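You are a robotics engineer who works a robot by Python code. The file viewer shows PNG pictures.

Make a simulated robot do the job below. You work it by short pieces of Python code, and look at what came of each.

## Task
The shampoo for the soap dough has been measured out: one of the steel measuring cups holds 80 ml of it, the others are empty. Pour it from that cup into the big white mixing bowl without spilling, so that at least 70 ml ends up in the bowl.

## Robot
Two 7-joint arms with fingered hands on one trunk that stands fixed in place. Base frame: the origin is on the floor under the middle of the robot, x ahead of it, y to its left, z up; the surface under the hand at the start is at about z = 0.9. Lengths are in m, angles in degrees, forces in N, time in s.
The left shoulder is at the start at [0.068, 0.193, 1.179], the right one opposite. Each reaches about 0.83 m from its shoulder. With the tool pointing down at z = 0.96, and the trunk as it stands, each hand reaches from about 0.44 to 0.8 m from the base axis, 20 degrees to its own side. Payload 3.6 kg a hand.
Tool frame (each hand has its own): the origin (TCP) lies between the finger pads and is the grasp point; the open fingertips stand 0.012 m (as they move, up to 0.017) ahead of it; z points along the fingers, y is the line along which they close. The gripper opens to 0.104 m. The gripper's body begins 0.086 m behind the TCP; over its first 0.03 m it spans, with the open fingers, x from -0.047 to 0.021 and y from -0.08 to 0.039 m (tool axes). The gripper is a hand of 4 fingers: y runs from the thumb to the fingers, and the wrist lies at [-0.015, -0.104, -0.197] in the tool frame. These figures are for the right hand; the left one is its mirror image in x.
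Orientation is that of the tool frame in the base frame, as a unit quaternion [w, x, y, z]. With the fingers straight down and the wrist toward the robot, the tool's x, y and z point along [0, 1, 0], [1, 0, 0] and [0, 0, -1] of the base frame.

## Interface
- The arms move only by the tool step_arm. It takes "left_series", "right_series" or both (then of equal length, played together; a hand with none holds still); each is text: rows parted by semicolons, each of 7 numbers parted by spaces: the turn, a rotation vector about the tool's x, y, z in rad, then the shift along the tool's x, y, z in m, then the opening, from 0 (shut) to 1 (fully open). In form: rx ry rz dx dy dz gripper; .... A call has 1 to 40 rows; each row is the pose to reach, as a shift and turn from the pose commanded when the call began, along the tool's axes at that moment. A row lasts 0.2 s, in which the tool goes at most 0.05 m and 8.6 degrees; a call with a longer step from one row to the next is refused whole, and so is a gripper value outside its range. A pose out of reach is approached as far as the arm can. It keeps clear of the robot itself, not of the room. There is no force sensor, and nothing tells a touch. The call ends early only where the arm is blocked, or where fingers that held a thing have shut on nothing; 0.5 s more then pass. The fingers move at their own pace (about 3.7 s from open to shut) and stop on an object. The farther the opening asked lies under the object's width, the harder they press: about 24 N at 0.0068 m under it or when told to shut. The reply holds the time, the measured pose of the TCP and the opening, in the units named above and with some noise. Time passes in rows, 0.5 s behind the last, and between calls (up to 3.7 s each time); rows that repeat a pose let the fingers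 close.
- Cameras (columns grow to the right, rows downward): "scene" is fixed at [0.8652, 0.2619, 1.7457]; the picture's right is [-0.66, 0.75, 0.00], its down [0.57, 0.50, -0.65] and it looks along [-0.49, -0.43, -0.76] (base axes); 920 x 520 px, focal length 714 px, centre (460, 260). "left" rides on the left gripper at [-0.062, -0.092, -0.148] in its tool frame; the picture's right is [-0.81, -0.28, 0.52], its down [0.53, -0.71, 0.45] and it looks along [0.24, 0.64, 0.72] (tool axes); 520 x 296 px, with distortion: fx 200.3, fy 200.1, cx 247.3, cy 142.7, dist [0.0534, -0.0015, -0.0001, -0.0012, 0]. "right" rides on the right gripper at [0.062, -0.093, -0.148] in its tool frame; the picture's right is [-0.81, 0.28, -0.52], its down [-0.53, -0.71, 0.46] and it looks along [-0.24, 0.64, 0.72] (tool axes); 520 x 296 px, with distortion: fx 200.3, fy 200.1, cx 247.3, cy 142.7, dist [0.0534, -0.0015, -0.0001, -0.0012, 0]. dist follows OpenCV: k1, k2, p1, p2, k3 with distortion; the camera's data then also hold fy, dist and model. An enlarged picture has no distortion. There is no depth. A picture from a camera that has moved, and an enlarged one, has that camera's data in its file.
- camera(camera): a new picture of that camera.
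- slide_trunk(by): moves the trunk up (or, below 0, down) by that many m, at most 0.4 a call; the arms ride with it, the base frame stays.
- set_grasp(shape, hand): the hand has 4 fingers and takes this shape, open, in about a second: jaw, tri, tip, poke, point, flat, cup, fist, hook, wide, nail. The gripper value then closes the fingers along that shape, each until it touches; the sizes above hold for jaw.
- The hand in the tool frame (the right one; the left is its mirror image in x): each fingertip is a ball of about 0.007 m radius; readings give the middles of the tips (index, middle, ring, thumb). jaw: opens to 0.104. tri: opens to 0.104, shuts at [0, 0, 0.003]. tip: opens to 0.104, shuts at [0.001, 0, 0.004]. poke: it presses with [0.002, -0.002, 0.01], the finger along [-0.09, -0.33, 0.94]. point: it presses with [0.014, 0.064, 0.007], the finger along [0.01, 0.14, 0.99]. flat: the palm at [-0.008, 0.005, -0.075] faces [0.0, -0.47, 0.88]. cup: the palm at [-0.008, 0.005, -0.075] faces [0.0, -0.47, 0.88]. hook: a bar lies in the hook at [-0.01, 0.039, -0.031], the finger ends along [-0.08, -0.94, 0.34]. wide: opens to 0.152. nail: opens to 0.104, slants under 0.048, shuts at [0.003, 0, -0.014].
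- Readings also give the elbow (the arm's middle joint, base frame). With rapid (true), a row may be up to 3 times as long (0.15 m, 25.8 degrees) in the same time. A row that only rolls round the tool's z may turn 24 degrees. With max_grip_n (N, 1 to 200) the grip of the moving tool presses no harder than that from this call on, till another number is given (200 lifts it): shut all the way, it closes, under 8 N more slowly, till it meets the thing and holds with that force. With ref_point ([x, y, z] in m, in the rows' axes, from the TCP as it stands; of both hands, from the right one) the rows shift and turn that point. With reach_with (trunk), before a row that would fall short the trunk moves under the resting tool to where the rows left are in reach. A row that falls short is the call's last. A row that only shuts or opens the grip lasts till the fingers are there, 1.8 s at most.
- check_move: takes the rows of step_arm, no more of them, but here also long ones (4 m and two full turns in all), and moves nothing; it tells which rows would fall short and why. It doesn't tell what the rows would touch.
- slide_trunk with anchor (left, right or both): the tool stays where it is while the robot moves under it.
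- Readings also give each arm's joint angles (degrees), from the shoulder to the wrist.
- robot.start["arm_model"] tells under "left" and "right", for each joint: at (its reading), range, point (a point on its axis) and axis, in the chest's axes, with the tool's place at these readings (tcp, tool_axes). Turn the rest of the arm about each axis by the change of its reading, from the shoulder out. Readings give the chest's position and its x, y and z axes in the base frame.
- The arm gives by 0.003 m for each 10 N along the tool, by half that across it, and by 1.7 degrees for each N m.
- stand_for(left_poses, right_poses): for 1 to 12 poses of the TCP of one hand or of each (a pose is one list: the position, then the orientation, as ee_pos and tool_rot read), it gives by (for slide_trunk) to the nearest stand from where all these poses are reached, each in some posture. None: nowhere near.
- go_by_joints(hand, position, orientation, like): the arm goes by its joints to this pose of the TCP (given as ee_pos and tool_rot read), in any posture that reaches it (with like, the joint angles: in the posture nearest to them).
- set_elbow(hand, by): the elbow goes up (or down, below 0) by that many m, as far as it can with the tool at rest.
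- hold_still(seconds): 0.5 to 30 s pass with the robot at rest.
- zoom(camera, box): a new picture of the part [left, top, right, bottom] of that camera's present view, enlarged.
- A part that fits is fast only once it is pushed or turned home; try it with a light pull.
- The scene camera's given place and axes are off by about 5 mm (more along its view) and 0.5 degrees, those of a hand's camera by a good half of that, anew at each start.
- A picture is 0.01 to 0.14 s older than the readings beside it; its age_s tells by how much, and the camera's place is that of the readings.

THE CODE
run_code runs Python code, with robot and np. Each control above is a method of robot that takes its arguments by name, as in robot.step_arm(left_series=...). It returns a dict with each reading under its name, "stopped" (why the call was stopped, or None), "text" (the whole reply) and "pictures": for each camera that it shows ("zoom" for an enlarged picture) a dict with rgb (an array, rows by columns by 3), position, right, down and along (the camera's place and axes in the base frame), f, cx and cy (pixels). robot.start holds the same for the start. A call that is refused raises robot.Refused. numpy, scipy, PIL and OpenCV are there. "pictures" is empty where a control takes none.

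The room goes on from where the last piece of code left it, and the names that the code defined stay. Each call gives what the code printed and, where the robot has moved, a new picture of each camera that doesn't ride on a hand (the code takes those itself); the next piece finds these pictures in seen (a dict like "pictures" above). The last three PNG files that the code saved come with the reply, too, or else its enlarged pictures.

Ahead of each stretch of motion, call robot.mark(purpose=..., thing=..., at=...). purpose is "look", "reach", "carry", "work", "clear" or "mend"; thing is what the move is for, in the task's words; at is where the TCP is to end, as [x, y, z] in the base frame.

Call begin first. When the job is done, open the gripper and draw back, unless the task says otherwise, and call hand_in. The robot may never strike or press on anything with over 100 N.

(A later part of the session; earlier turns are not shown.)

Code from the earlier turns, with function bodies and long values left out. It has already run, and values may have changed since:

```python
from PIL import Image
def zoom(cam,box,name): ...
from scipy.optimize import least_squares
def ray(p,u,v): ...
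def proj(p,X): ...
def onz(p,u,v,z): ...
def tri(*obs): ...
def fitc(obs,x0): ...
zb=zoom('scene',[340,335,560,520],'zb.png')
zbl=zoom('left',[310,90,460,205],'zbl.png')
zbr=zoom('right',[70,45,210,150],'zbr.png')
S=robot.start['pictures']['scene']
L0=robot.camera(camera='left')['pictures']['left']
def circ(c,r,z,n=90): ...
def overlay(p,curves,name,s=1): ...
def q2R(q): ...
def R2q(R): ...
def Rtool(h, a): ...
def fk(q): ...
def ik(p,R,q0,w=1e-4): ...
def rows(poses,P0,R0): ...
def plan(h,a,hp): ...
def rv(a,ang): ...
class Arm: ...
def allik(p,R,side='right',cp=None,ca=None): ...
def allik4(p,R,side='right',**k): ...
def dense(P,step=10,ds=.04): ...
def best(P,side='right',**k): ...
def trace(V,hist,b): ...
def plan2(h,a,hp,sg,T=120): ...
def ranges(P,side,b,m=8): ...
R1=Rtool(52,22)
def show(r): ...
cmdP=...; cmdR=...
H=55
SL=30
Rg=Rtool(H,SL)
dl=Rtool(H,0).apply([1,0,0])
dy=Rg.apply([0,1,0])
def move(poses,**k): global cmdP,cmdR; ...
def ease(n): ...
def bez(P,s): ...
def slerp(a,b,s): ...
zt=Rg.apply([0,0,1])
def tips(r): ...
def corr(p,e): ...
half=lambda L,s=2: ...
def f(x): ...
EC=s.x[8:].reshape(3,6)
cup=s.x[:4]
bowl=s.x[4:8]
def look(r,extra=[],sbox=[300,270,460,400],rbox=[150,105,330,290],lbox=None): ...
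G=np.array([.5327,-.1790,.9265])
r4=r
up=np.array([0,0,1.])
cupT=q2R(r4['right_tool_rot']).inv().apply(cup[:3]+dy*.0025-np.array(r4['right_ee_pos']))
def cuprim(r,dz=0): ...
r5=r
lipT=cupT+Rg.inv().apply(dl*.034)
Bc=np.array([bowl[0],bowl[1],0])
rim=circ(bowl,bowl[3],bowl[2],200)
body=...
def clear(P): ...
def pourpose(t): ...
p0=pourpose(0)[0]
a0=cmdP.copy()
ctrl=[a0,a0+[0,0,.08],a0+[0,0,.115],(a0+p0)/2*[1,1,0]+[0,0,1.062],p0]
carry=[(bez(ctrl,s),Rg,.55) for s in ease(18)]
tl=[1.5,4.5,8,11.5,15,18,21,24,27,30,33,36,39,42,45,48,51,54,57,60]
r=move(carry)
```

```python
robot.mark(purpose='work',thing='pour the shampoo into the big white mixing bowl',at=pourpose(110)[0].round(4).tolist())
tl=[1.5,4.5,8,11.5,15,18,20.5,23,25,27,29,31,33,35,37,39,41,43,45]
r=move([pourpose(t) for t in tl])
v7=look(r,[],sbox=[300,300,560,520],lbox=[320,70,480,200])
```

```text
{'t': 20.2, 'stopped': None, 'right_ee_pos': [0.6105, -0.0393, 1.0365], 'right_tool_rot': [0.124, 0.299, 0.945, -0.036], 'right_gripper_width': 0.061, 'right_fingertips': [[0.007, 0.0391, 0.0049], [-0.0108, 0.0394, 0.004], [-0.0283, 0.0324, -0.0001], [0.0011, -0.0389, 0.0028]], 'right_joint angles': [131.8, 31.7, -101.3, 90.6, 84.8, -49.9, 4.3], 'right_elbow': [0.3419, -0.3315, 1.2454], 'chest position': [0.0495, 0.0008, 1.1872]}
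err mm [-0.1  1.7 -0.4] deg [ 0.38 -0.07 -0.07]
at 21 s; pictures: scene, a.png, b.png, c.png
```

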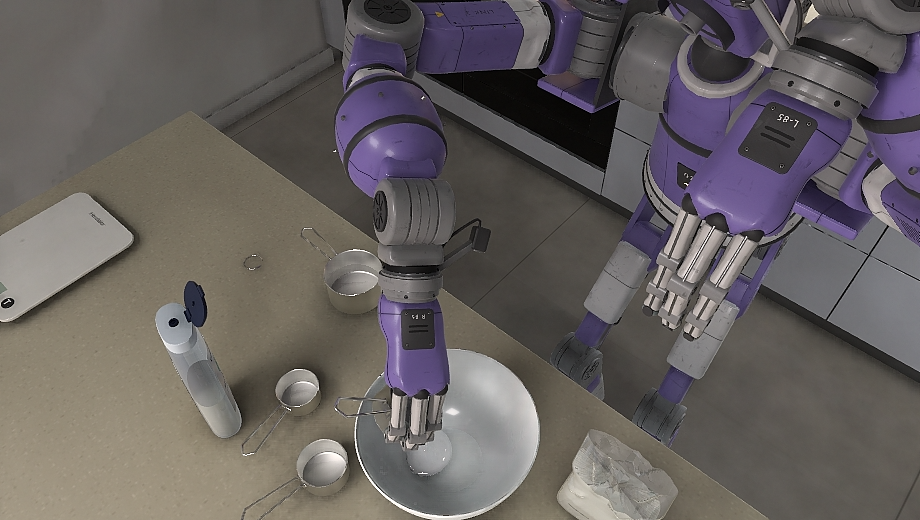

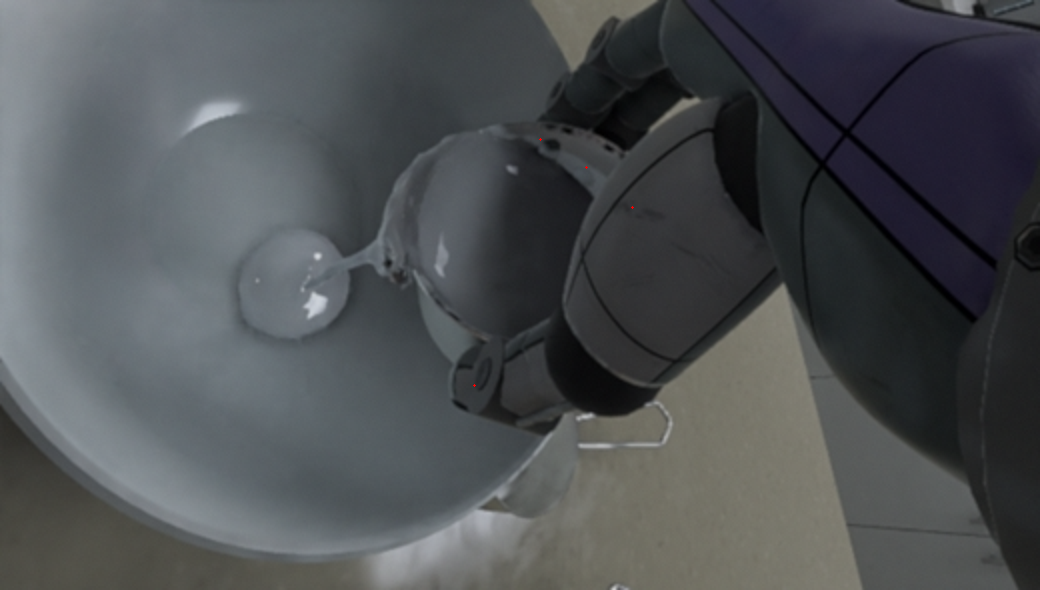

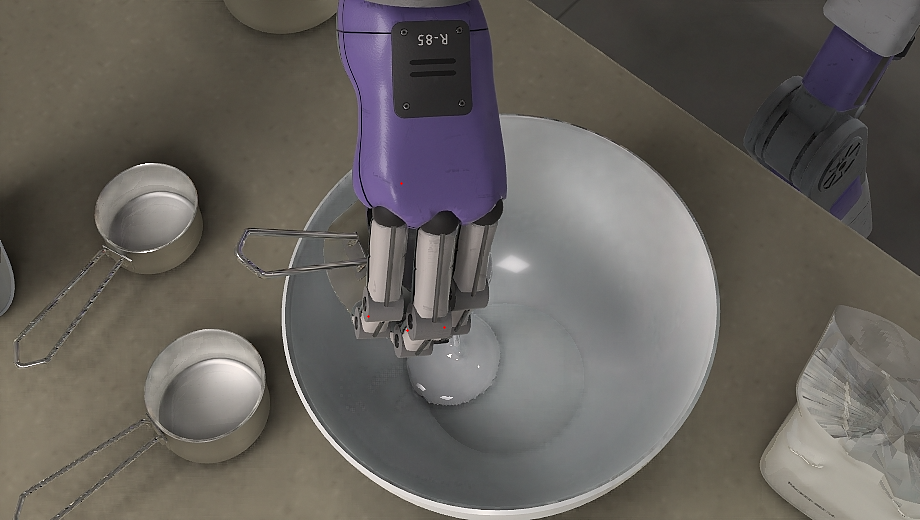

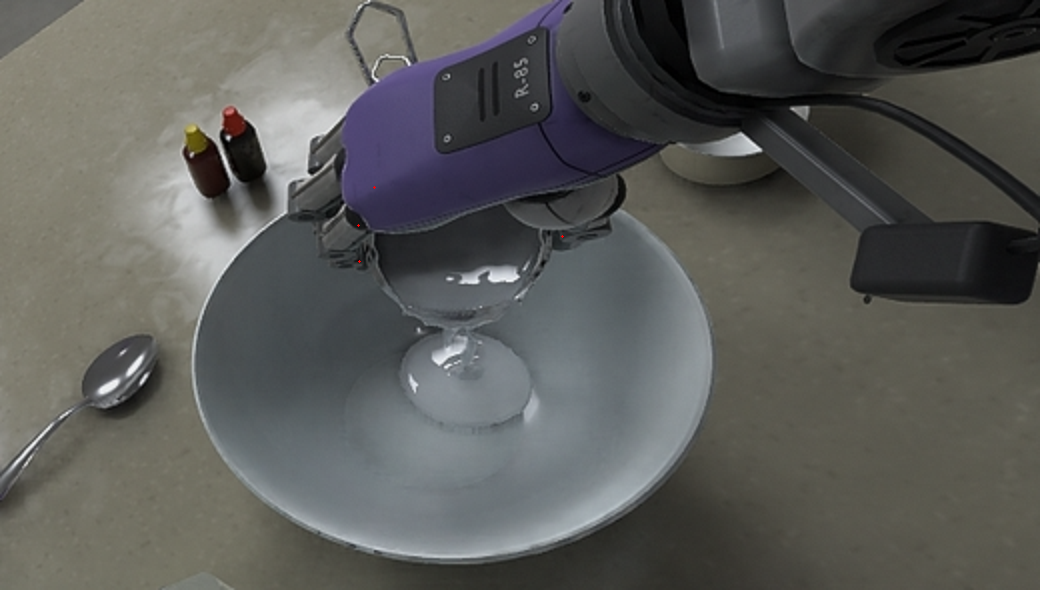

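```python
tl=45+np.cumsum(np.linspace(1,2.2,22));print(tl[-1])
r=move([pourpose(t) for t in tl]);tcur=tl[-1]
v8=look(r,[],sbox=[300,300,560,520],lbox=[320,70,480,200])
```

```text
80.2
{'t': 29.5, 'stopped': None, 'right_ee_pos': [0.5948, -0.0285, 1.0491], 'right_tool_rot': [0.406, 0.273, 0.862, -0.128], 'right_gripper_width': 0.0614, 'right_fingertips': [[0.0057, 0.0389, 0.004], [-0.0108, 0.0394, 0.004], [-0.0283, 0.0324, -0.0001], [-0.0006, -0.0393, 0.0033]], 'right_joint angles': [136.5, 25.5, -111.0, 112.0, 38.4, -66.0, 33.6], 'right_elbow': [0.3472, -0.3052, 1.266], 'chest position': [0.0495, 0.0009, 1.1877]}
err mm [0.  1.4 1.1] deg [-0.08 -0.22 -0.12]
at 30 s; pictures: scene, a.png, b.png, c.png
```

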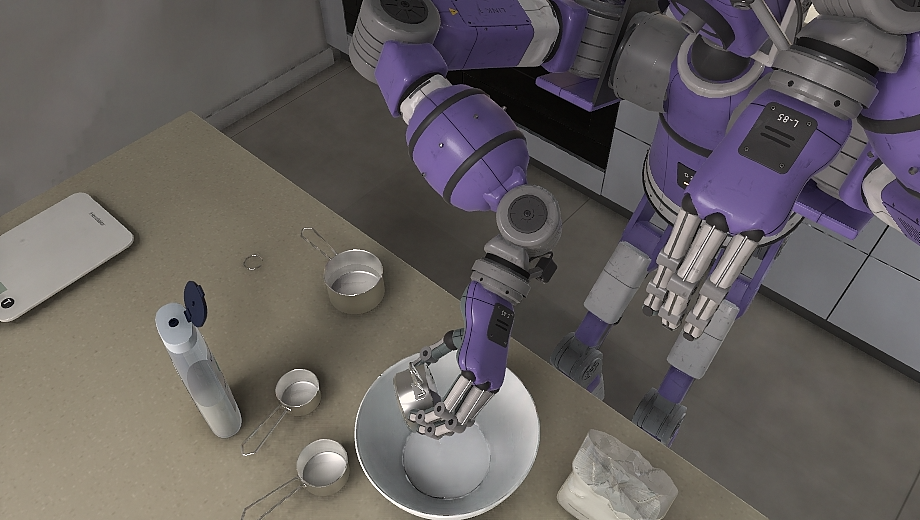

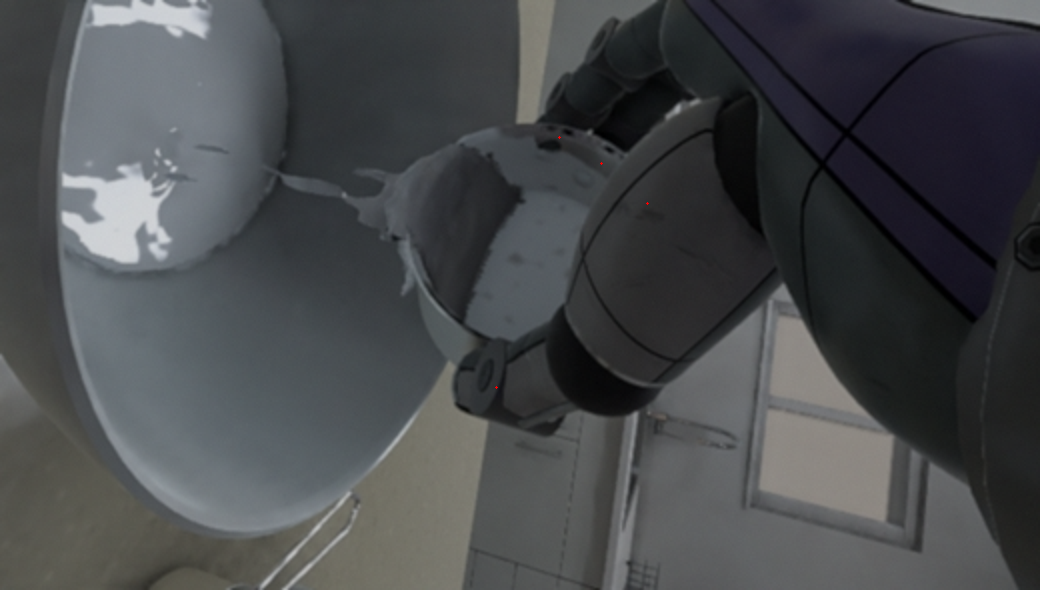

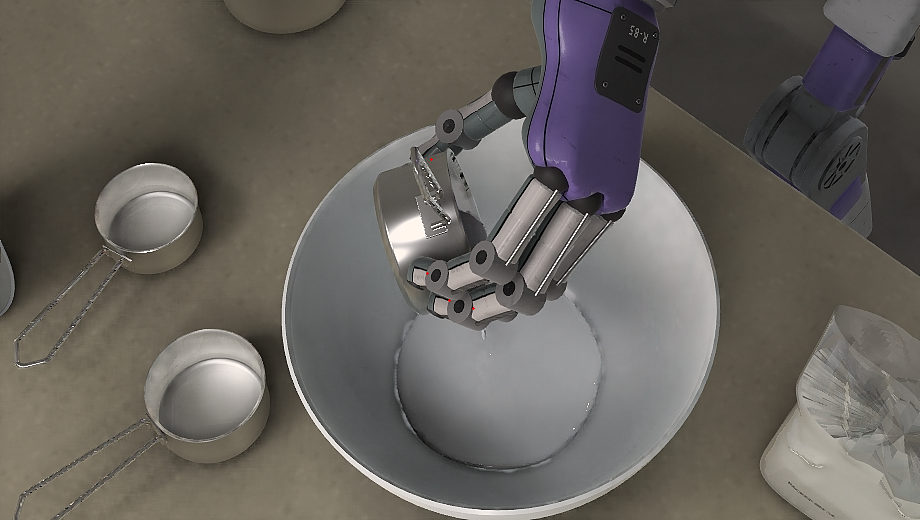

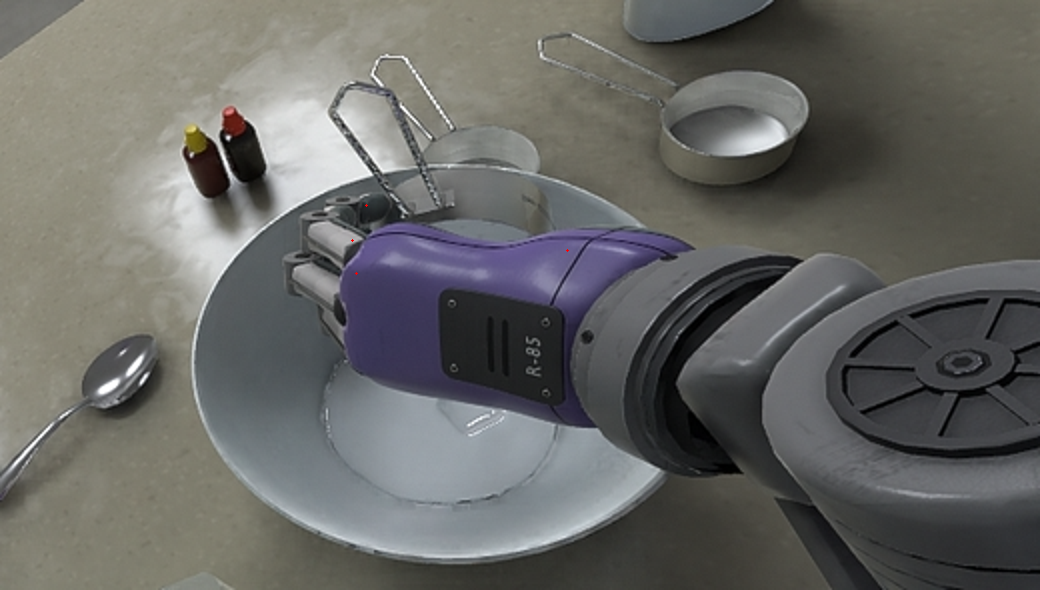

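```python
tl=tcur+(120-tcur)*ease(14)
P=[pourpose(t) for t in tl]
c=robot.check_move(right_series=rows(P,cmdP,cmdR))['text'];print(c)
if c.startswith('every row'):
    robot.mark(purpose='work',thing='pour the shampoo into the big white mixing bowl',at=P[-1][0].round(4).tolist())
    r=move(P);tcur=120
    if not r['stopped']: r=robot.hold_still(seconds=6)
v9=look(r,[],sbox=[330,250,660,520],rbox=[150,105,300,235])
```

```text
every row is in reach
right fingertips at the last pose, as now bent (base frame): [[0.598, 0.015, 1.05], [0.598, 0.015, 1.068], [0.591, 0.012, 1.085], [0.553, -0.047, 1.056]]
{'t': 37.5, 'stopped': None, 'right_ee_pos': [0.5712, -0.0151, 1.0566], 'right_tool_rot': [0.675, 0.213, 0.674, -0.212], 'right_gripper_width': 0.0608, 'right_fingertips': [[0.0057, 0.0389, 0.004], [-0.0108, 0.0394, 0.004], [-0.0283, 0.0324, -0.0001], [0.0015, -0.039, 0.0026]], 'right_joint angles': [127.6, 12.2, -121.2, 116.6, 1.4, -99.3, 30.7], 'right_elbow': [0.3753, -0.2334, 1.2207], 'chest position': [0.0496, 0.001, 1.1864]}
err mm [-1.1 -0.9 -0.2] deg [ 0.05 -0.1   0.03]
at 44 s; pictures: scene, a.png, b.png
```

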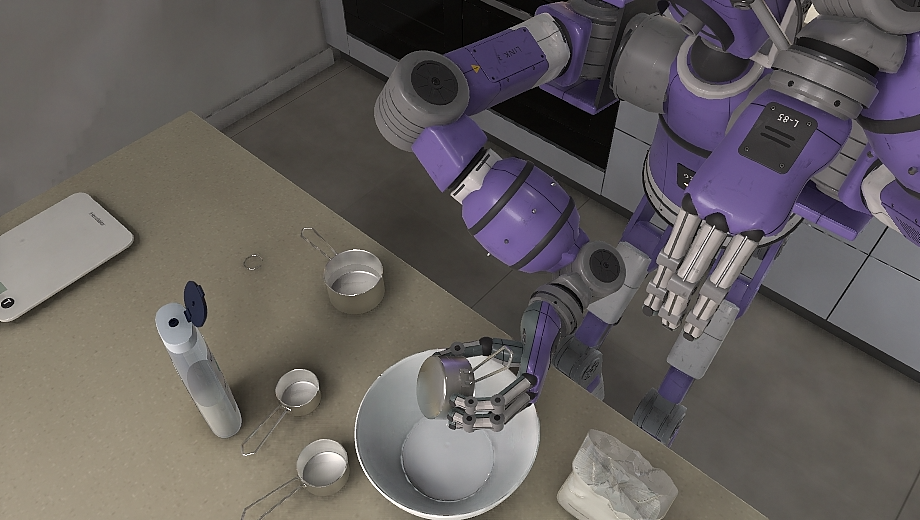

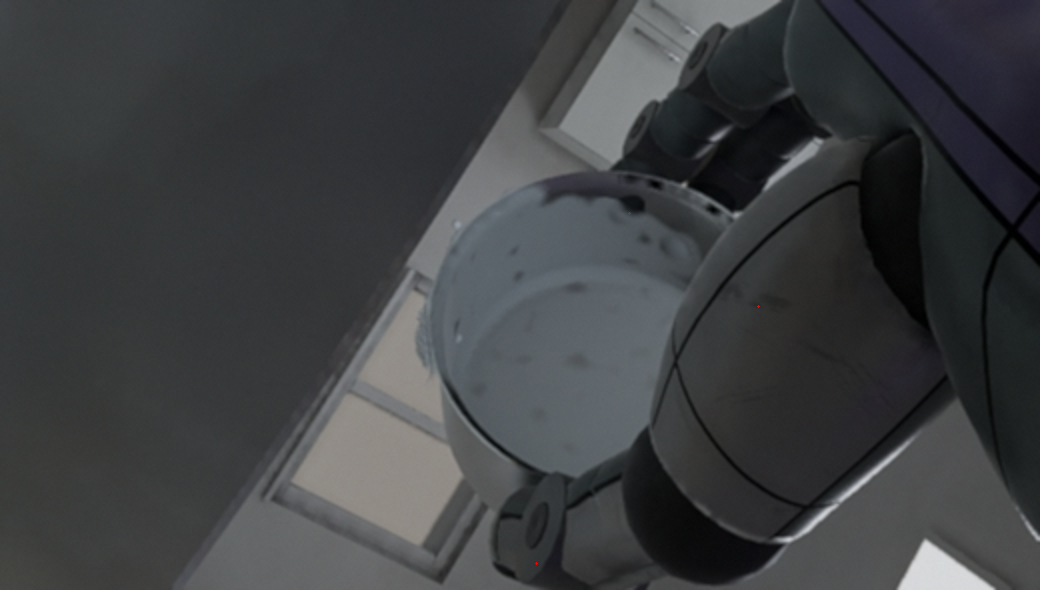

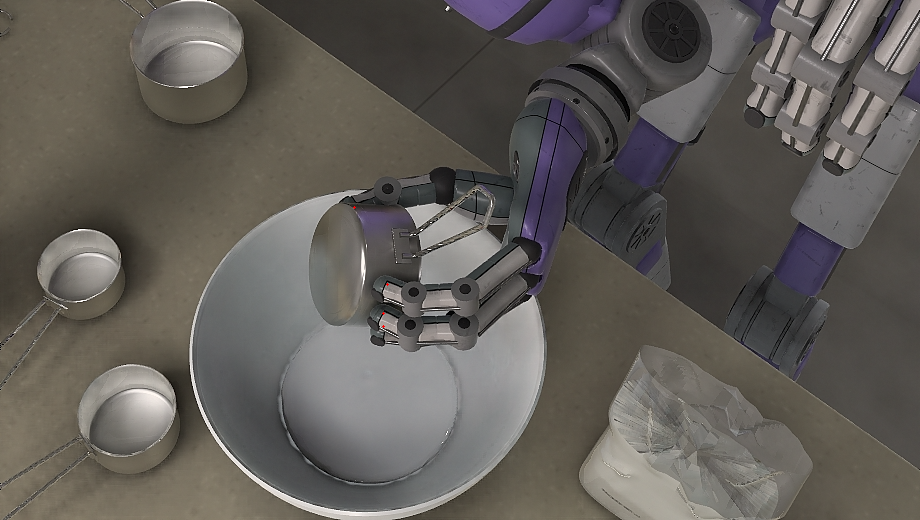

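```python
pa=corr(robot.zoom(camera='scene',box=[385,400,515,515])['pictures']['zoom'],EC[0])
r=robot.hold_still(seconds=15)
a=zoom('right',[195,140,260,215],'a.png');Image.fromarray(a['rgb']).resize((1040,590)).save('a.png')
pb=corr(robot.zoom(camera='scene',box=[385,400,515,515])['pictures']['zoom'],EC[0])
overlay(pa,[],'b.png');overlay(pb,[],'c.png')
```

```text
{'position': array([ 0.3991, -0.0034,  0.9925]), 'right': array([-0.2687,  0.5238,  0.8083]), 'down': array([-0.0371, -0.8442,  0.5347]), 'along': array([0.9625, 0.1136, 0.2462]), 'f': 792.8, 'cx': 337.8, 'cy': 10.6, 'age_s': 0.038} (295, 520, 3)
at 59 s; pictures: scene, a.png, b.png, c.png
```

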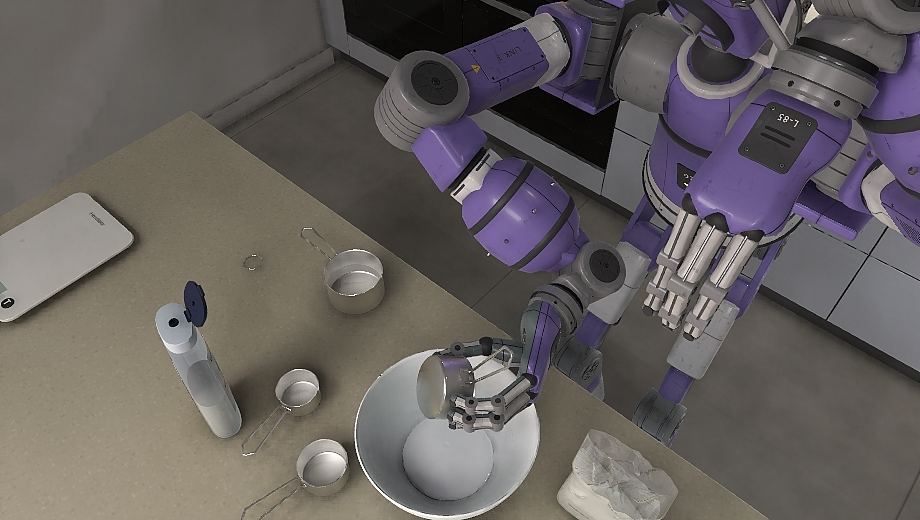

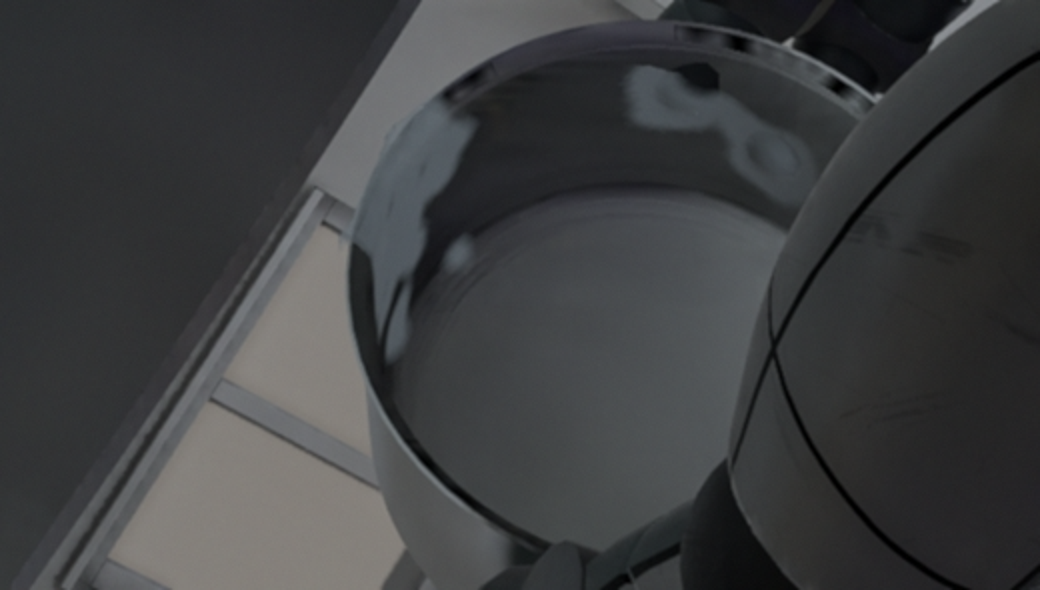

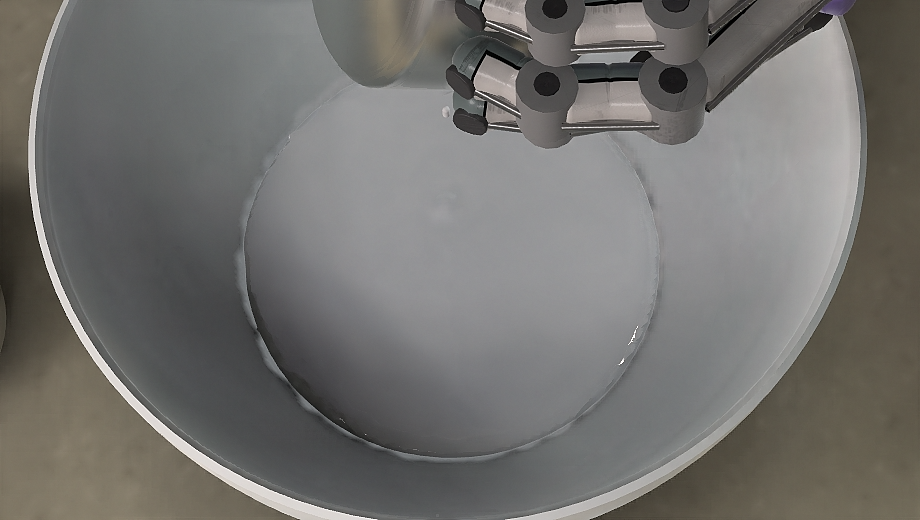

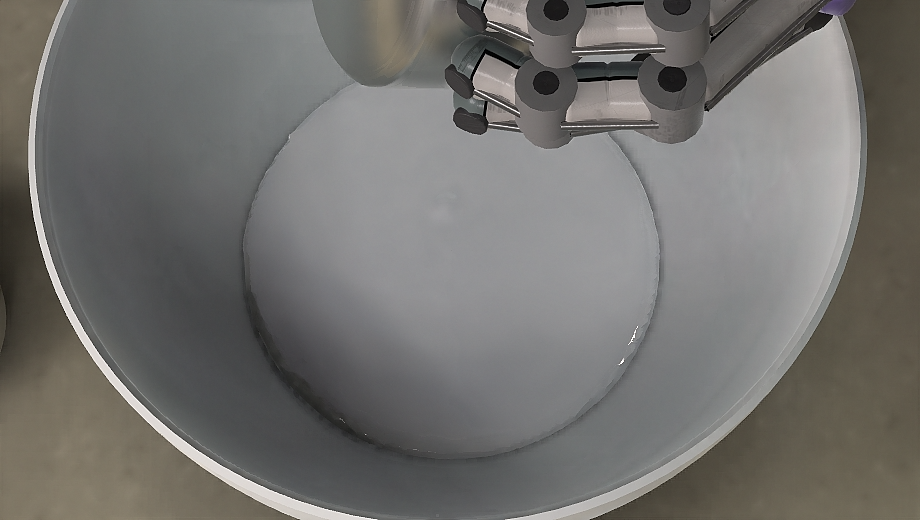

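```python
fl,_=fitc([(corr(zb,EC[0]),[(460,262),(552,350),(460,441),(364,350)]),(corr(zbl,EC[1]),[(245,146),(298,186),(245,226),(195,186)]),(corr(zbr,EC[2]),[(245,159),(204,185),(307,205),(260,236)])],[.55,0,.91,.05])
pp=[(244,250),(290,137),(345,88),(610,135),(660,250),(620,380),(550,440),(455,460),(360,440),(275,365)]
s=least_squares(lambda x:[np.hypot(*(onz(pb,u,v,x[0])[:2]-fl[:2]))-x[1] for u,v in pp],[.93,.055]);zp,rp=s.x
print('floor',fl,'pool',s.x,'ml',np.pi*(zp-fl[2])/3*(rp**2+rp*fl[3]+fl[3]**2)*1e6)
def backpose(t):
    p,R,g=pourpose(t);lipz=(p+R.apply(lipT))[2]
    return (p+up*(np.interp(t,[0,120],[1.058,1.022])-lipz),R,g)
P=[backpose(120*(1-s)) for s in ease(24)]
c=robot.check_move(right_series=rows(P,cmdP,cmdR))['text'];print(c,clear(P).min())
if c.startswith('every row'):
    robot.mark(purpose='work',thing='turn the emptied measuring cup upright over the bowl',at=P[-1][0].round(4).tolist())
    r=move(P)
v10=look(r,[(cuprim(r),'lime')],sbox=[300,300,560,520],lbox=[320,70,480,200])
```

```text
floor [ 0.5889 -0.0043  0.915   0.0418] pool [0.9233147  0.05698458] ml 64.22760181421687
every row is in reach
right fingertips at the last pose, as now bent (base frame): [[0.633, -0.009, 1.048], [0.645, -0.018, 1.039], [0.654, -0.033, 1.034], [0.592, -0.076, 1.046]] 0.028074319654793668
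{'t': 64.0, 'stopped': None, 'right_ee_pos': [0.6167, -0.0459, 1.0464], 'right_tool_rot': [-0.247, 0.289, 0.922, 0.077], 'right_gripper_width': 0.0623, 'right_fingertips': [[0.0071, 0.038, 0.0039], [-0.0107, 0.0389, 0.0045], [-0.0279, 0.0319, -0.0003], [0.0015, -0.039, 0.0026]], 'right_joint angles': [114.9, 19.6, -74.4, 41.7, 120.2, -80.1, -24.7], 'right_elbow': [0.3678, -0.2723, 1.1737], 'chest position': [0.0501, 0.0001, 1.1889]}
err mm [-0.1 -0.5 -1.3] deg [-0.05  0.01  0.2 ]
at 65 s; pictures: scene, a.png, b.png, c.png
```

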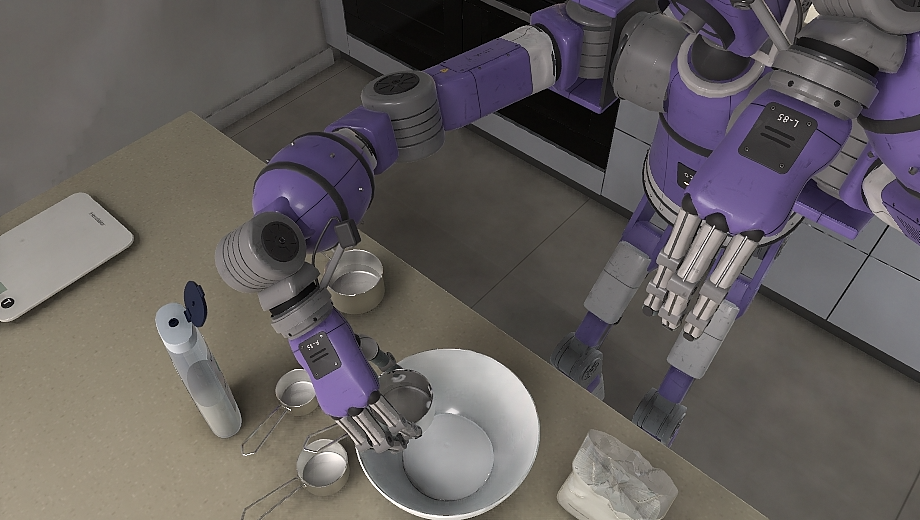

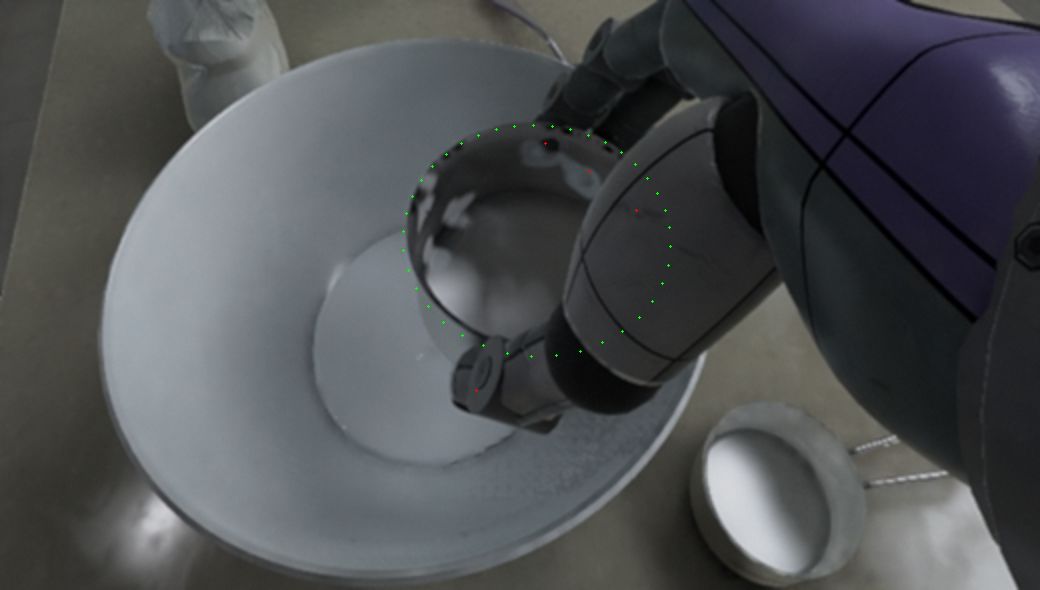

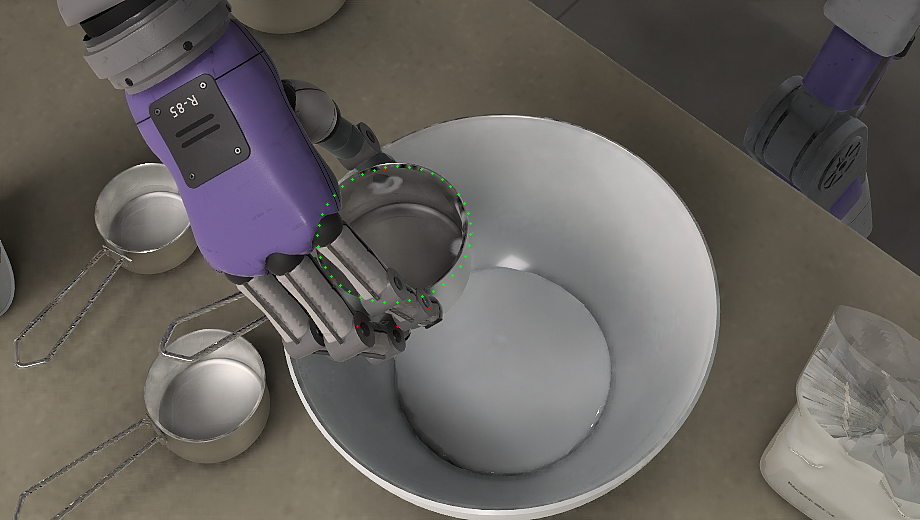

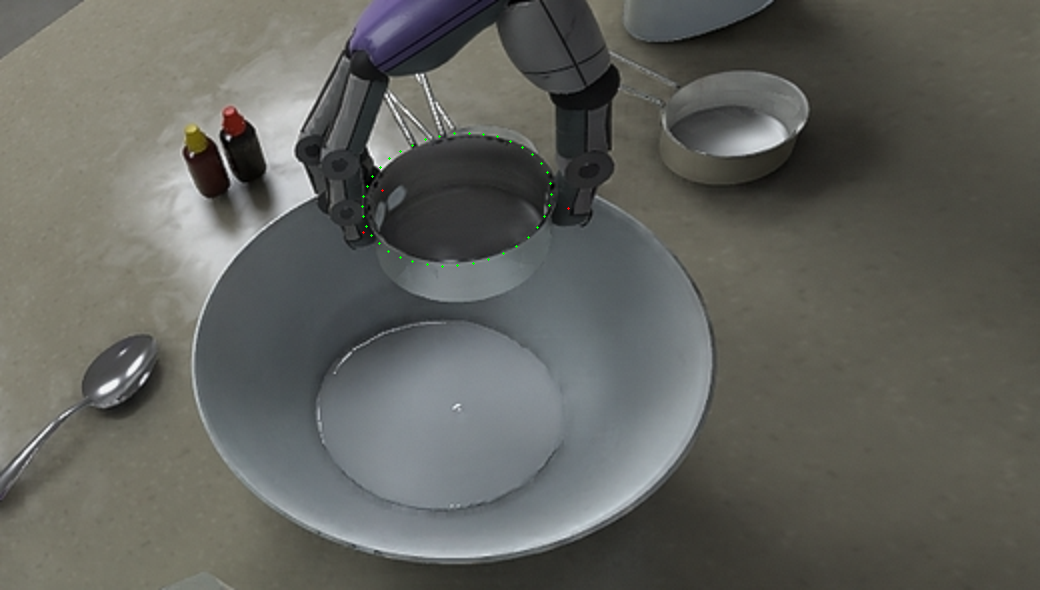

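```python
Gp=np.array([.5317,-.1800,.9263])
robot.mark(purpose='carry',thing='empty measuring cup',at=Gp.tolist())
a0=cmdP.copy()
ctrl=[a0,(a0+Gp)/2*[1,1,0]+[0,0,1.064],Gp+[0,0,.145],Gp+[0,0,.105],Gp]
P=[(bez(ctrl,s),Rg,.55) for s in ease(17)]
print(clear(P).round(3),np.array([p[2] for p,R,g in P]).round(3))
r=move(P)
v11=look(r,[(circ(cup,cup[3],cup[2],40),'lime')],lbox=[440,95,520,175])
```

```text
[0.028 0.026 0.025 0.027 0.029 0.03  0.029 0.025 0.026 0.031 0.037 0.026 0.019 0.024 0.028 0.035 0.038] [1.048 1.05  1.053 1.055 1.058 1.058 1.057 1.053 1.044 1.032 1.016 0.998 0.978 0.958 0.942 0.93  0.926]
{'t': 68.3, 'stopped': None, 'right_ee_pos': [0.531, -0.1802, 0.928], 'right_tool_rot': [-0.246, 0.289, 0.922, 0.078], 'right_gripper_width': 0.0625, 'right_fingertips': [[0.0071, 0.038, 0.0039], [-0.0107, 0.0389, 0.0045], [-0.0279, 0.0319, -0.0003], [0.0015, -0.039, 0.0026]], 'right_joint angles': [98.6, 48.8, -75.7, 71.4, 123.2, -71.1, -32.8], 'right_elbow': [0.2849, -0.4072, 1.1143], 'chest position': [0.0499, 0.0002, 1.189]}
err mm [-0.7 -0.2  1.7] deg [ 0.02 -0.13  0.17]
at 69 s; pictures: scene, a.png, b.png, c.png
```

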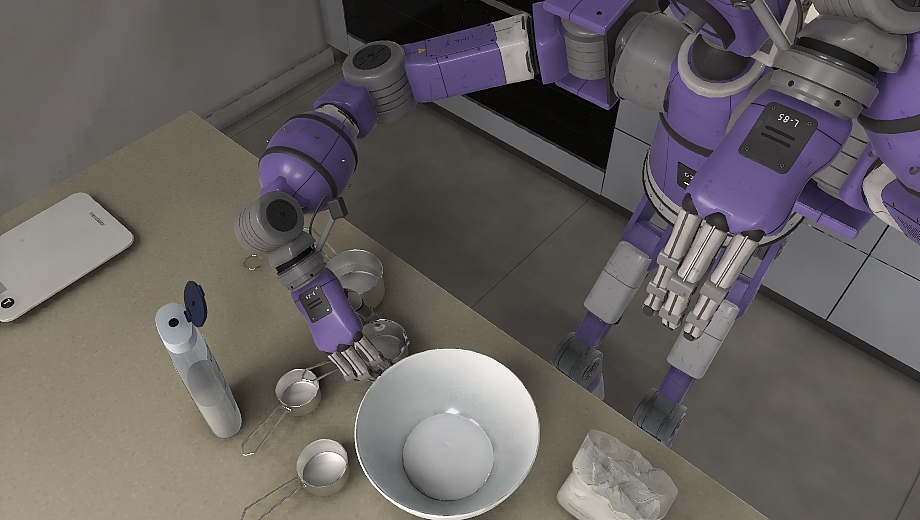

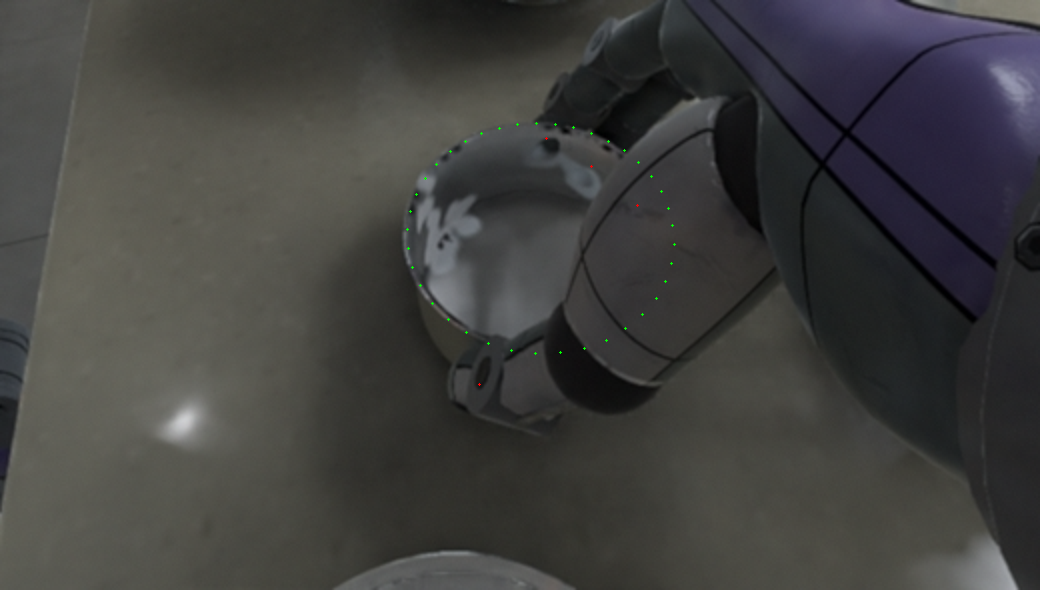

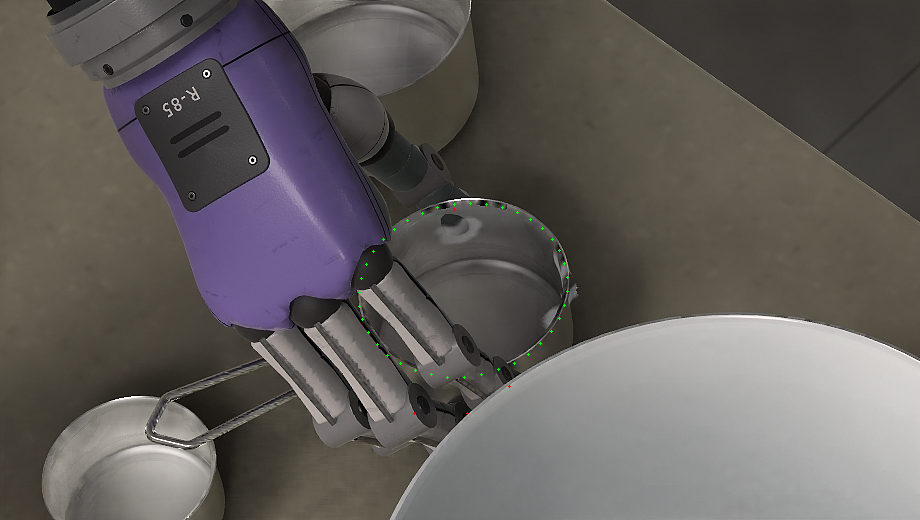

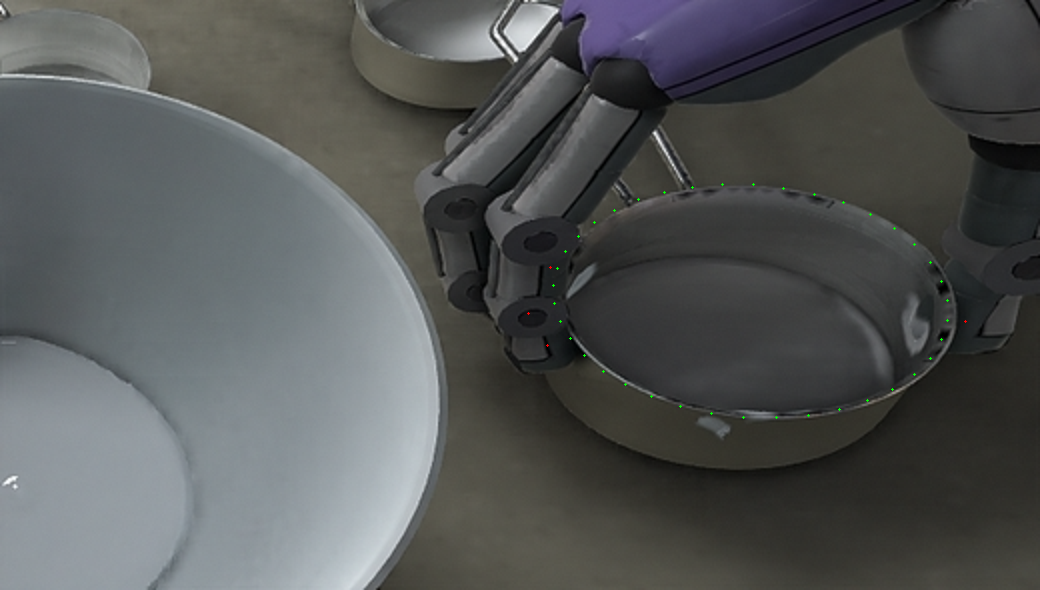

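```python
E=np.array([.535,-.225,1.11])
robot.mark(purpose='clear',thing='empty measuring cup',at=E.tolist())
r=move([(cmdP,Rg,.9)])
if r['right_gripper_width']>.085 and not r['stopped']:
    a0=cmdP.copy()
    P=[(bez([a0,a0-.09*zt,E],s),slerp(Rg,R1,s*s),.9+.1*np.clip((s-.5)*2,0,1)) for s in ease(9)]
    r=move(P)
fa=corr(zoom('scene',[230,200,570,520],'a.png'),EC[0])
fb=corr(zoom('scene',[340,335,560,520],'b.png'),EC[0])
fc=corr(zoom('left',[310,80,520,215],'c.png'),EC[1])
```

```text
{'t': 70.1, 'stopped': None, 'right_ee_pos': [0.5311, -0.1804, 0.9275], 'right_tool_rot': [-0.247, 0.289, 0.922, 0.077], 'right_gripper_width': 0.0943, 'right_fingertips': [[0.0059, 0.0522, 0.0044], [-0.0117, 0.0527, 0.0045], [-0.0279, 0.0525, 0.0008], [0.0006, -0.0552, 0.0022]], 'right_joint angles': [98.6, 48.8, -75.7, 71.4, 123.2, -71.1, -32.8], 'right_elbow': [0.2849, -0.4072, 1.1143], 'chest position': [0.0501, 0.0001, 1.189]}
err mm [-0.6 -0.4  1.2] deg [-0.05  0.01  0.2 ]
{'t': 72.4, 'stopped': None, 'right_ee_pos': [0.5346, -0.2266, 1.1079], 'right_tool_rot': [-0.181, 0.32, 0.928, 0.061], 'right_gripper_width': 0.1041, 'right_fingertips': [[0.0056, 0.0596, 0.0033], [-0.0116, 0.0587, 0.0043], [-0.0276, 0.0589, -0.0001], [0.0, -0.0589, 0.0022]], 'right_joint angles': [119.7, 54.1, -73.2, 74.6, 121.4, -84.3, -20.4], 'right_elbow': [0.2716, -0.4304, 1.1976], 'chest position': [0.05, 0.0003, 1.188]}
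err mm [-0.4 -1.6 -2.1] deg [-0.11  0.11 -0.02]
{'position': array([0.8652, 0.2619, 1.7457]), 'right': array([-0.6639,  0.7478,  0.    ]), 'down': array([ 0.566 ,  0.5025, -0.6536]), 'along': array([-0.4887, -0.4339, -0.7569]), 'f': 1160.8, 'cx': 557.5, 'cy': 97.5, 'age_s': 0.032} (520, 920, 3)
{'position': array([0.8652, 0.2619, 1.7457]), 'right': array([-0.6639,  0.7478,  0.    ]), 'down': array([ 0.566 ,  0.5025, -0.6536]), 'along': array([-0.4887, -0.4339, -0.7569]), 'f': 2007.9, 'cx': 488.1, 'cy': -210.8, 'age_s': 0.032} (520, 920, 3)
{'position': array([0.3814, 0.1034, 1.4724]), 'right': array([-0.2752, -0.8103, -0.5174]), 'down': array([-0.7139,  0.5327, -0.4546]), 'along': array([ 0.6439,  0.2442, -0.7251]), 'f': 442.3, 'cx': -66.7, 'cy': 137.1, 'age_s': 0.049} (295, 520, 3)
at 72 s; pictures: scene, a.png, b.png, c.png
```

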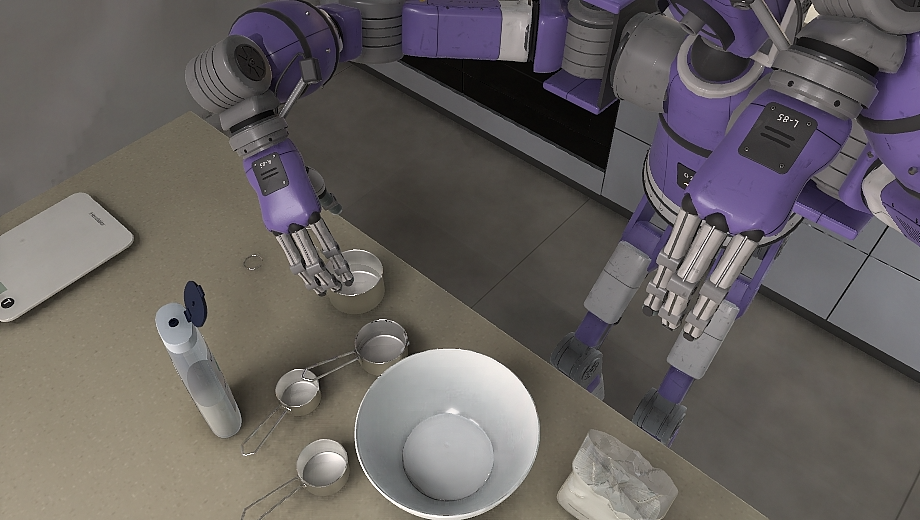

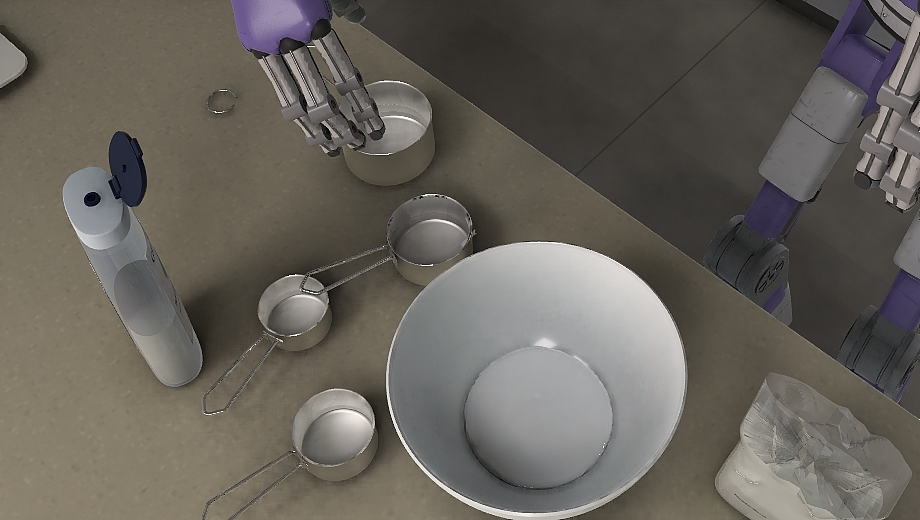

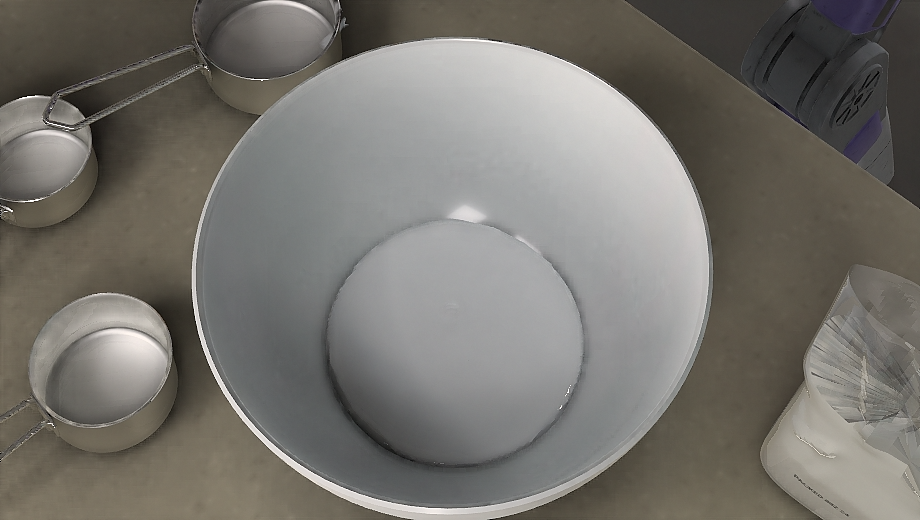

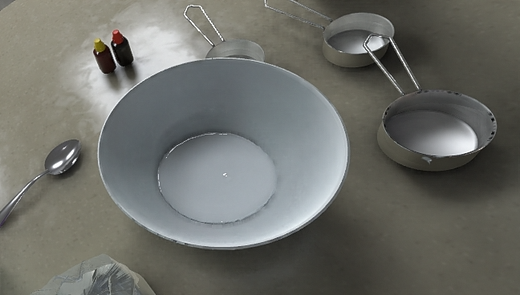

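```python
def lev(p,pts,c):
    return least_squares(lambda x:[np.hypot(*(onz(p,u,v,x[0])[:2]-c))-x[1] for u,v in pts],[.92,.05]).x
f0=lev(fb,[(460,262),(552,350),(460,441),(364,350)],fl[:2]);f1=lev(fb,[(455,219),(583,340),(457,465),(328,340)],fl[:2])
print(f0,f1,'ml',np.pi*(f1[0]-f0[0])/2*(f0[1]**2+f1[1]**2)*1e6)
S1=robot.camera(camera='scene')['pictures']['scene']
d=np.abs(S1['rgb'].astype(int)-S['rgb'].astype(int)).max(2)
Image.fromarray(np.clip(d*4,0,255).astype(np.uint8)).save('a.png')
Image.fromarray(robot.zoom(camera='right',box=[130,70,300,260])['pictures']['zoom']['rgb']).resize((1040,590)).save('b.png')
Image.fromarray(robot.zoom(camera='scene',box=[320,305,450,385])['pictures']['zoom']['rgb']).save('c.png')
```

```text
[0.91441438 0.04149065] [0.92653495 0.05613473] ml 92.7687712714375
at 72 s; pictures: a.png, b.png, c.png
```

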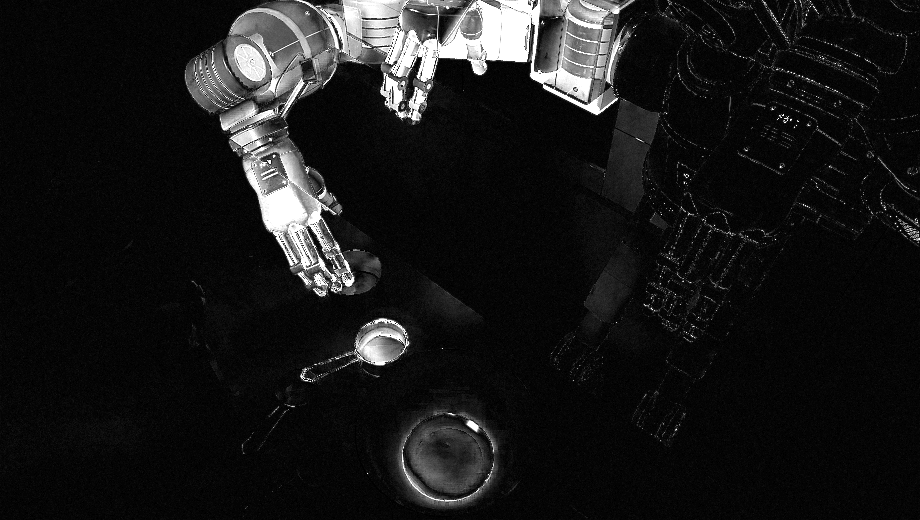

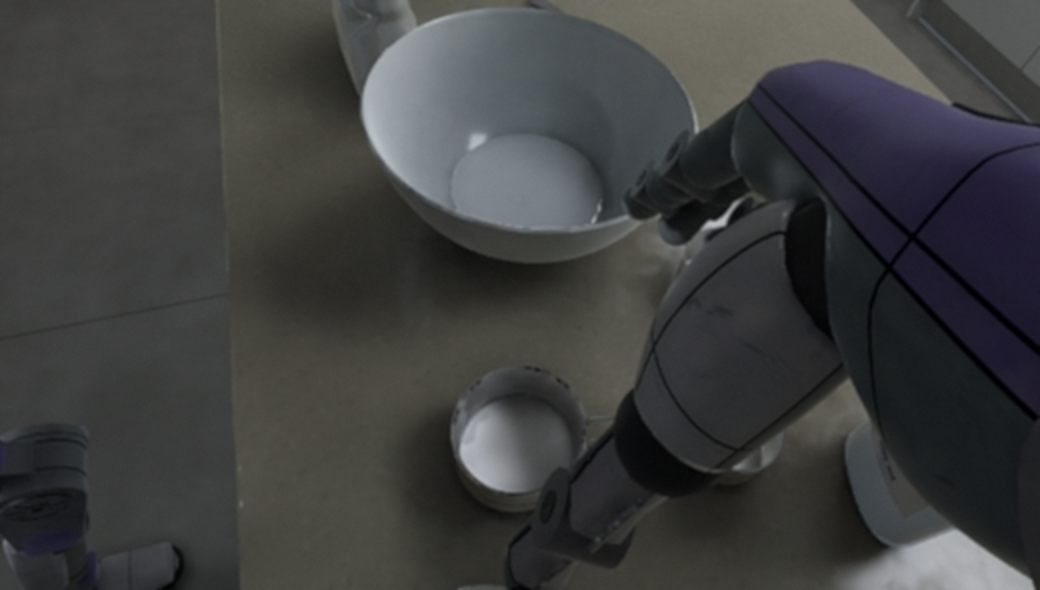

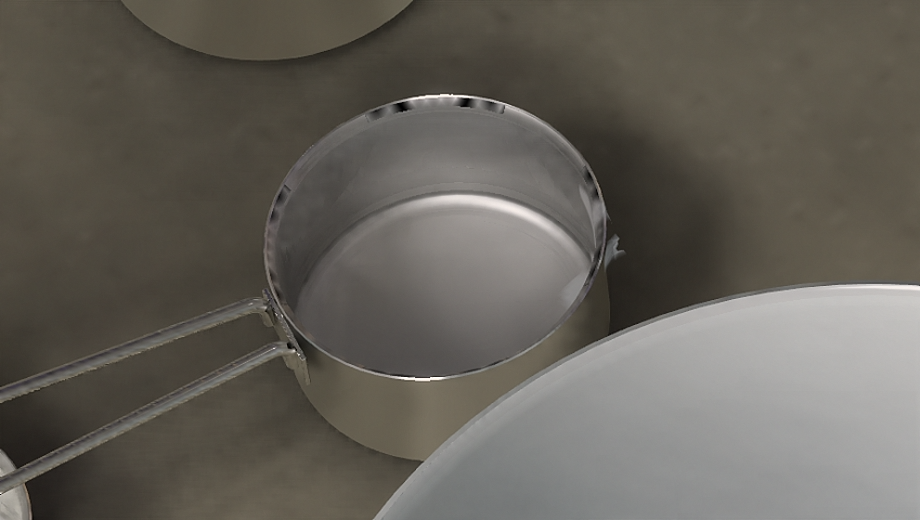

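Request:
hand_in()

```text
Handed in.
```

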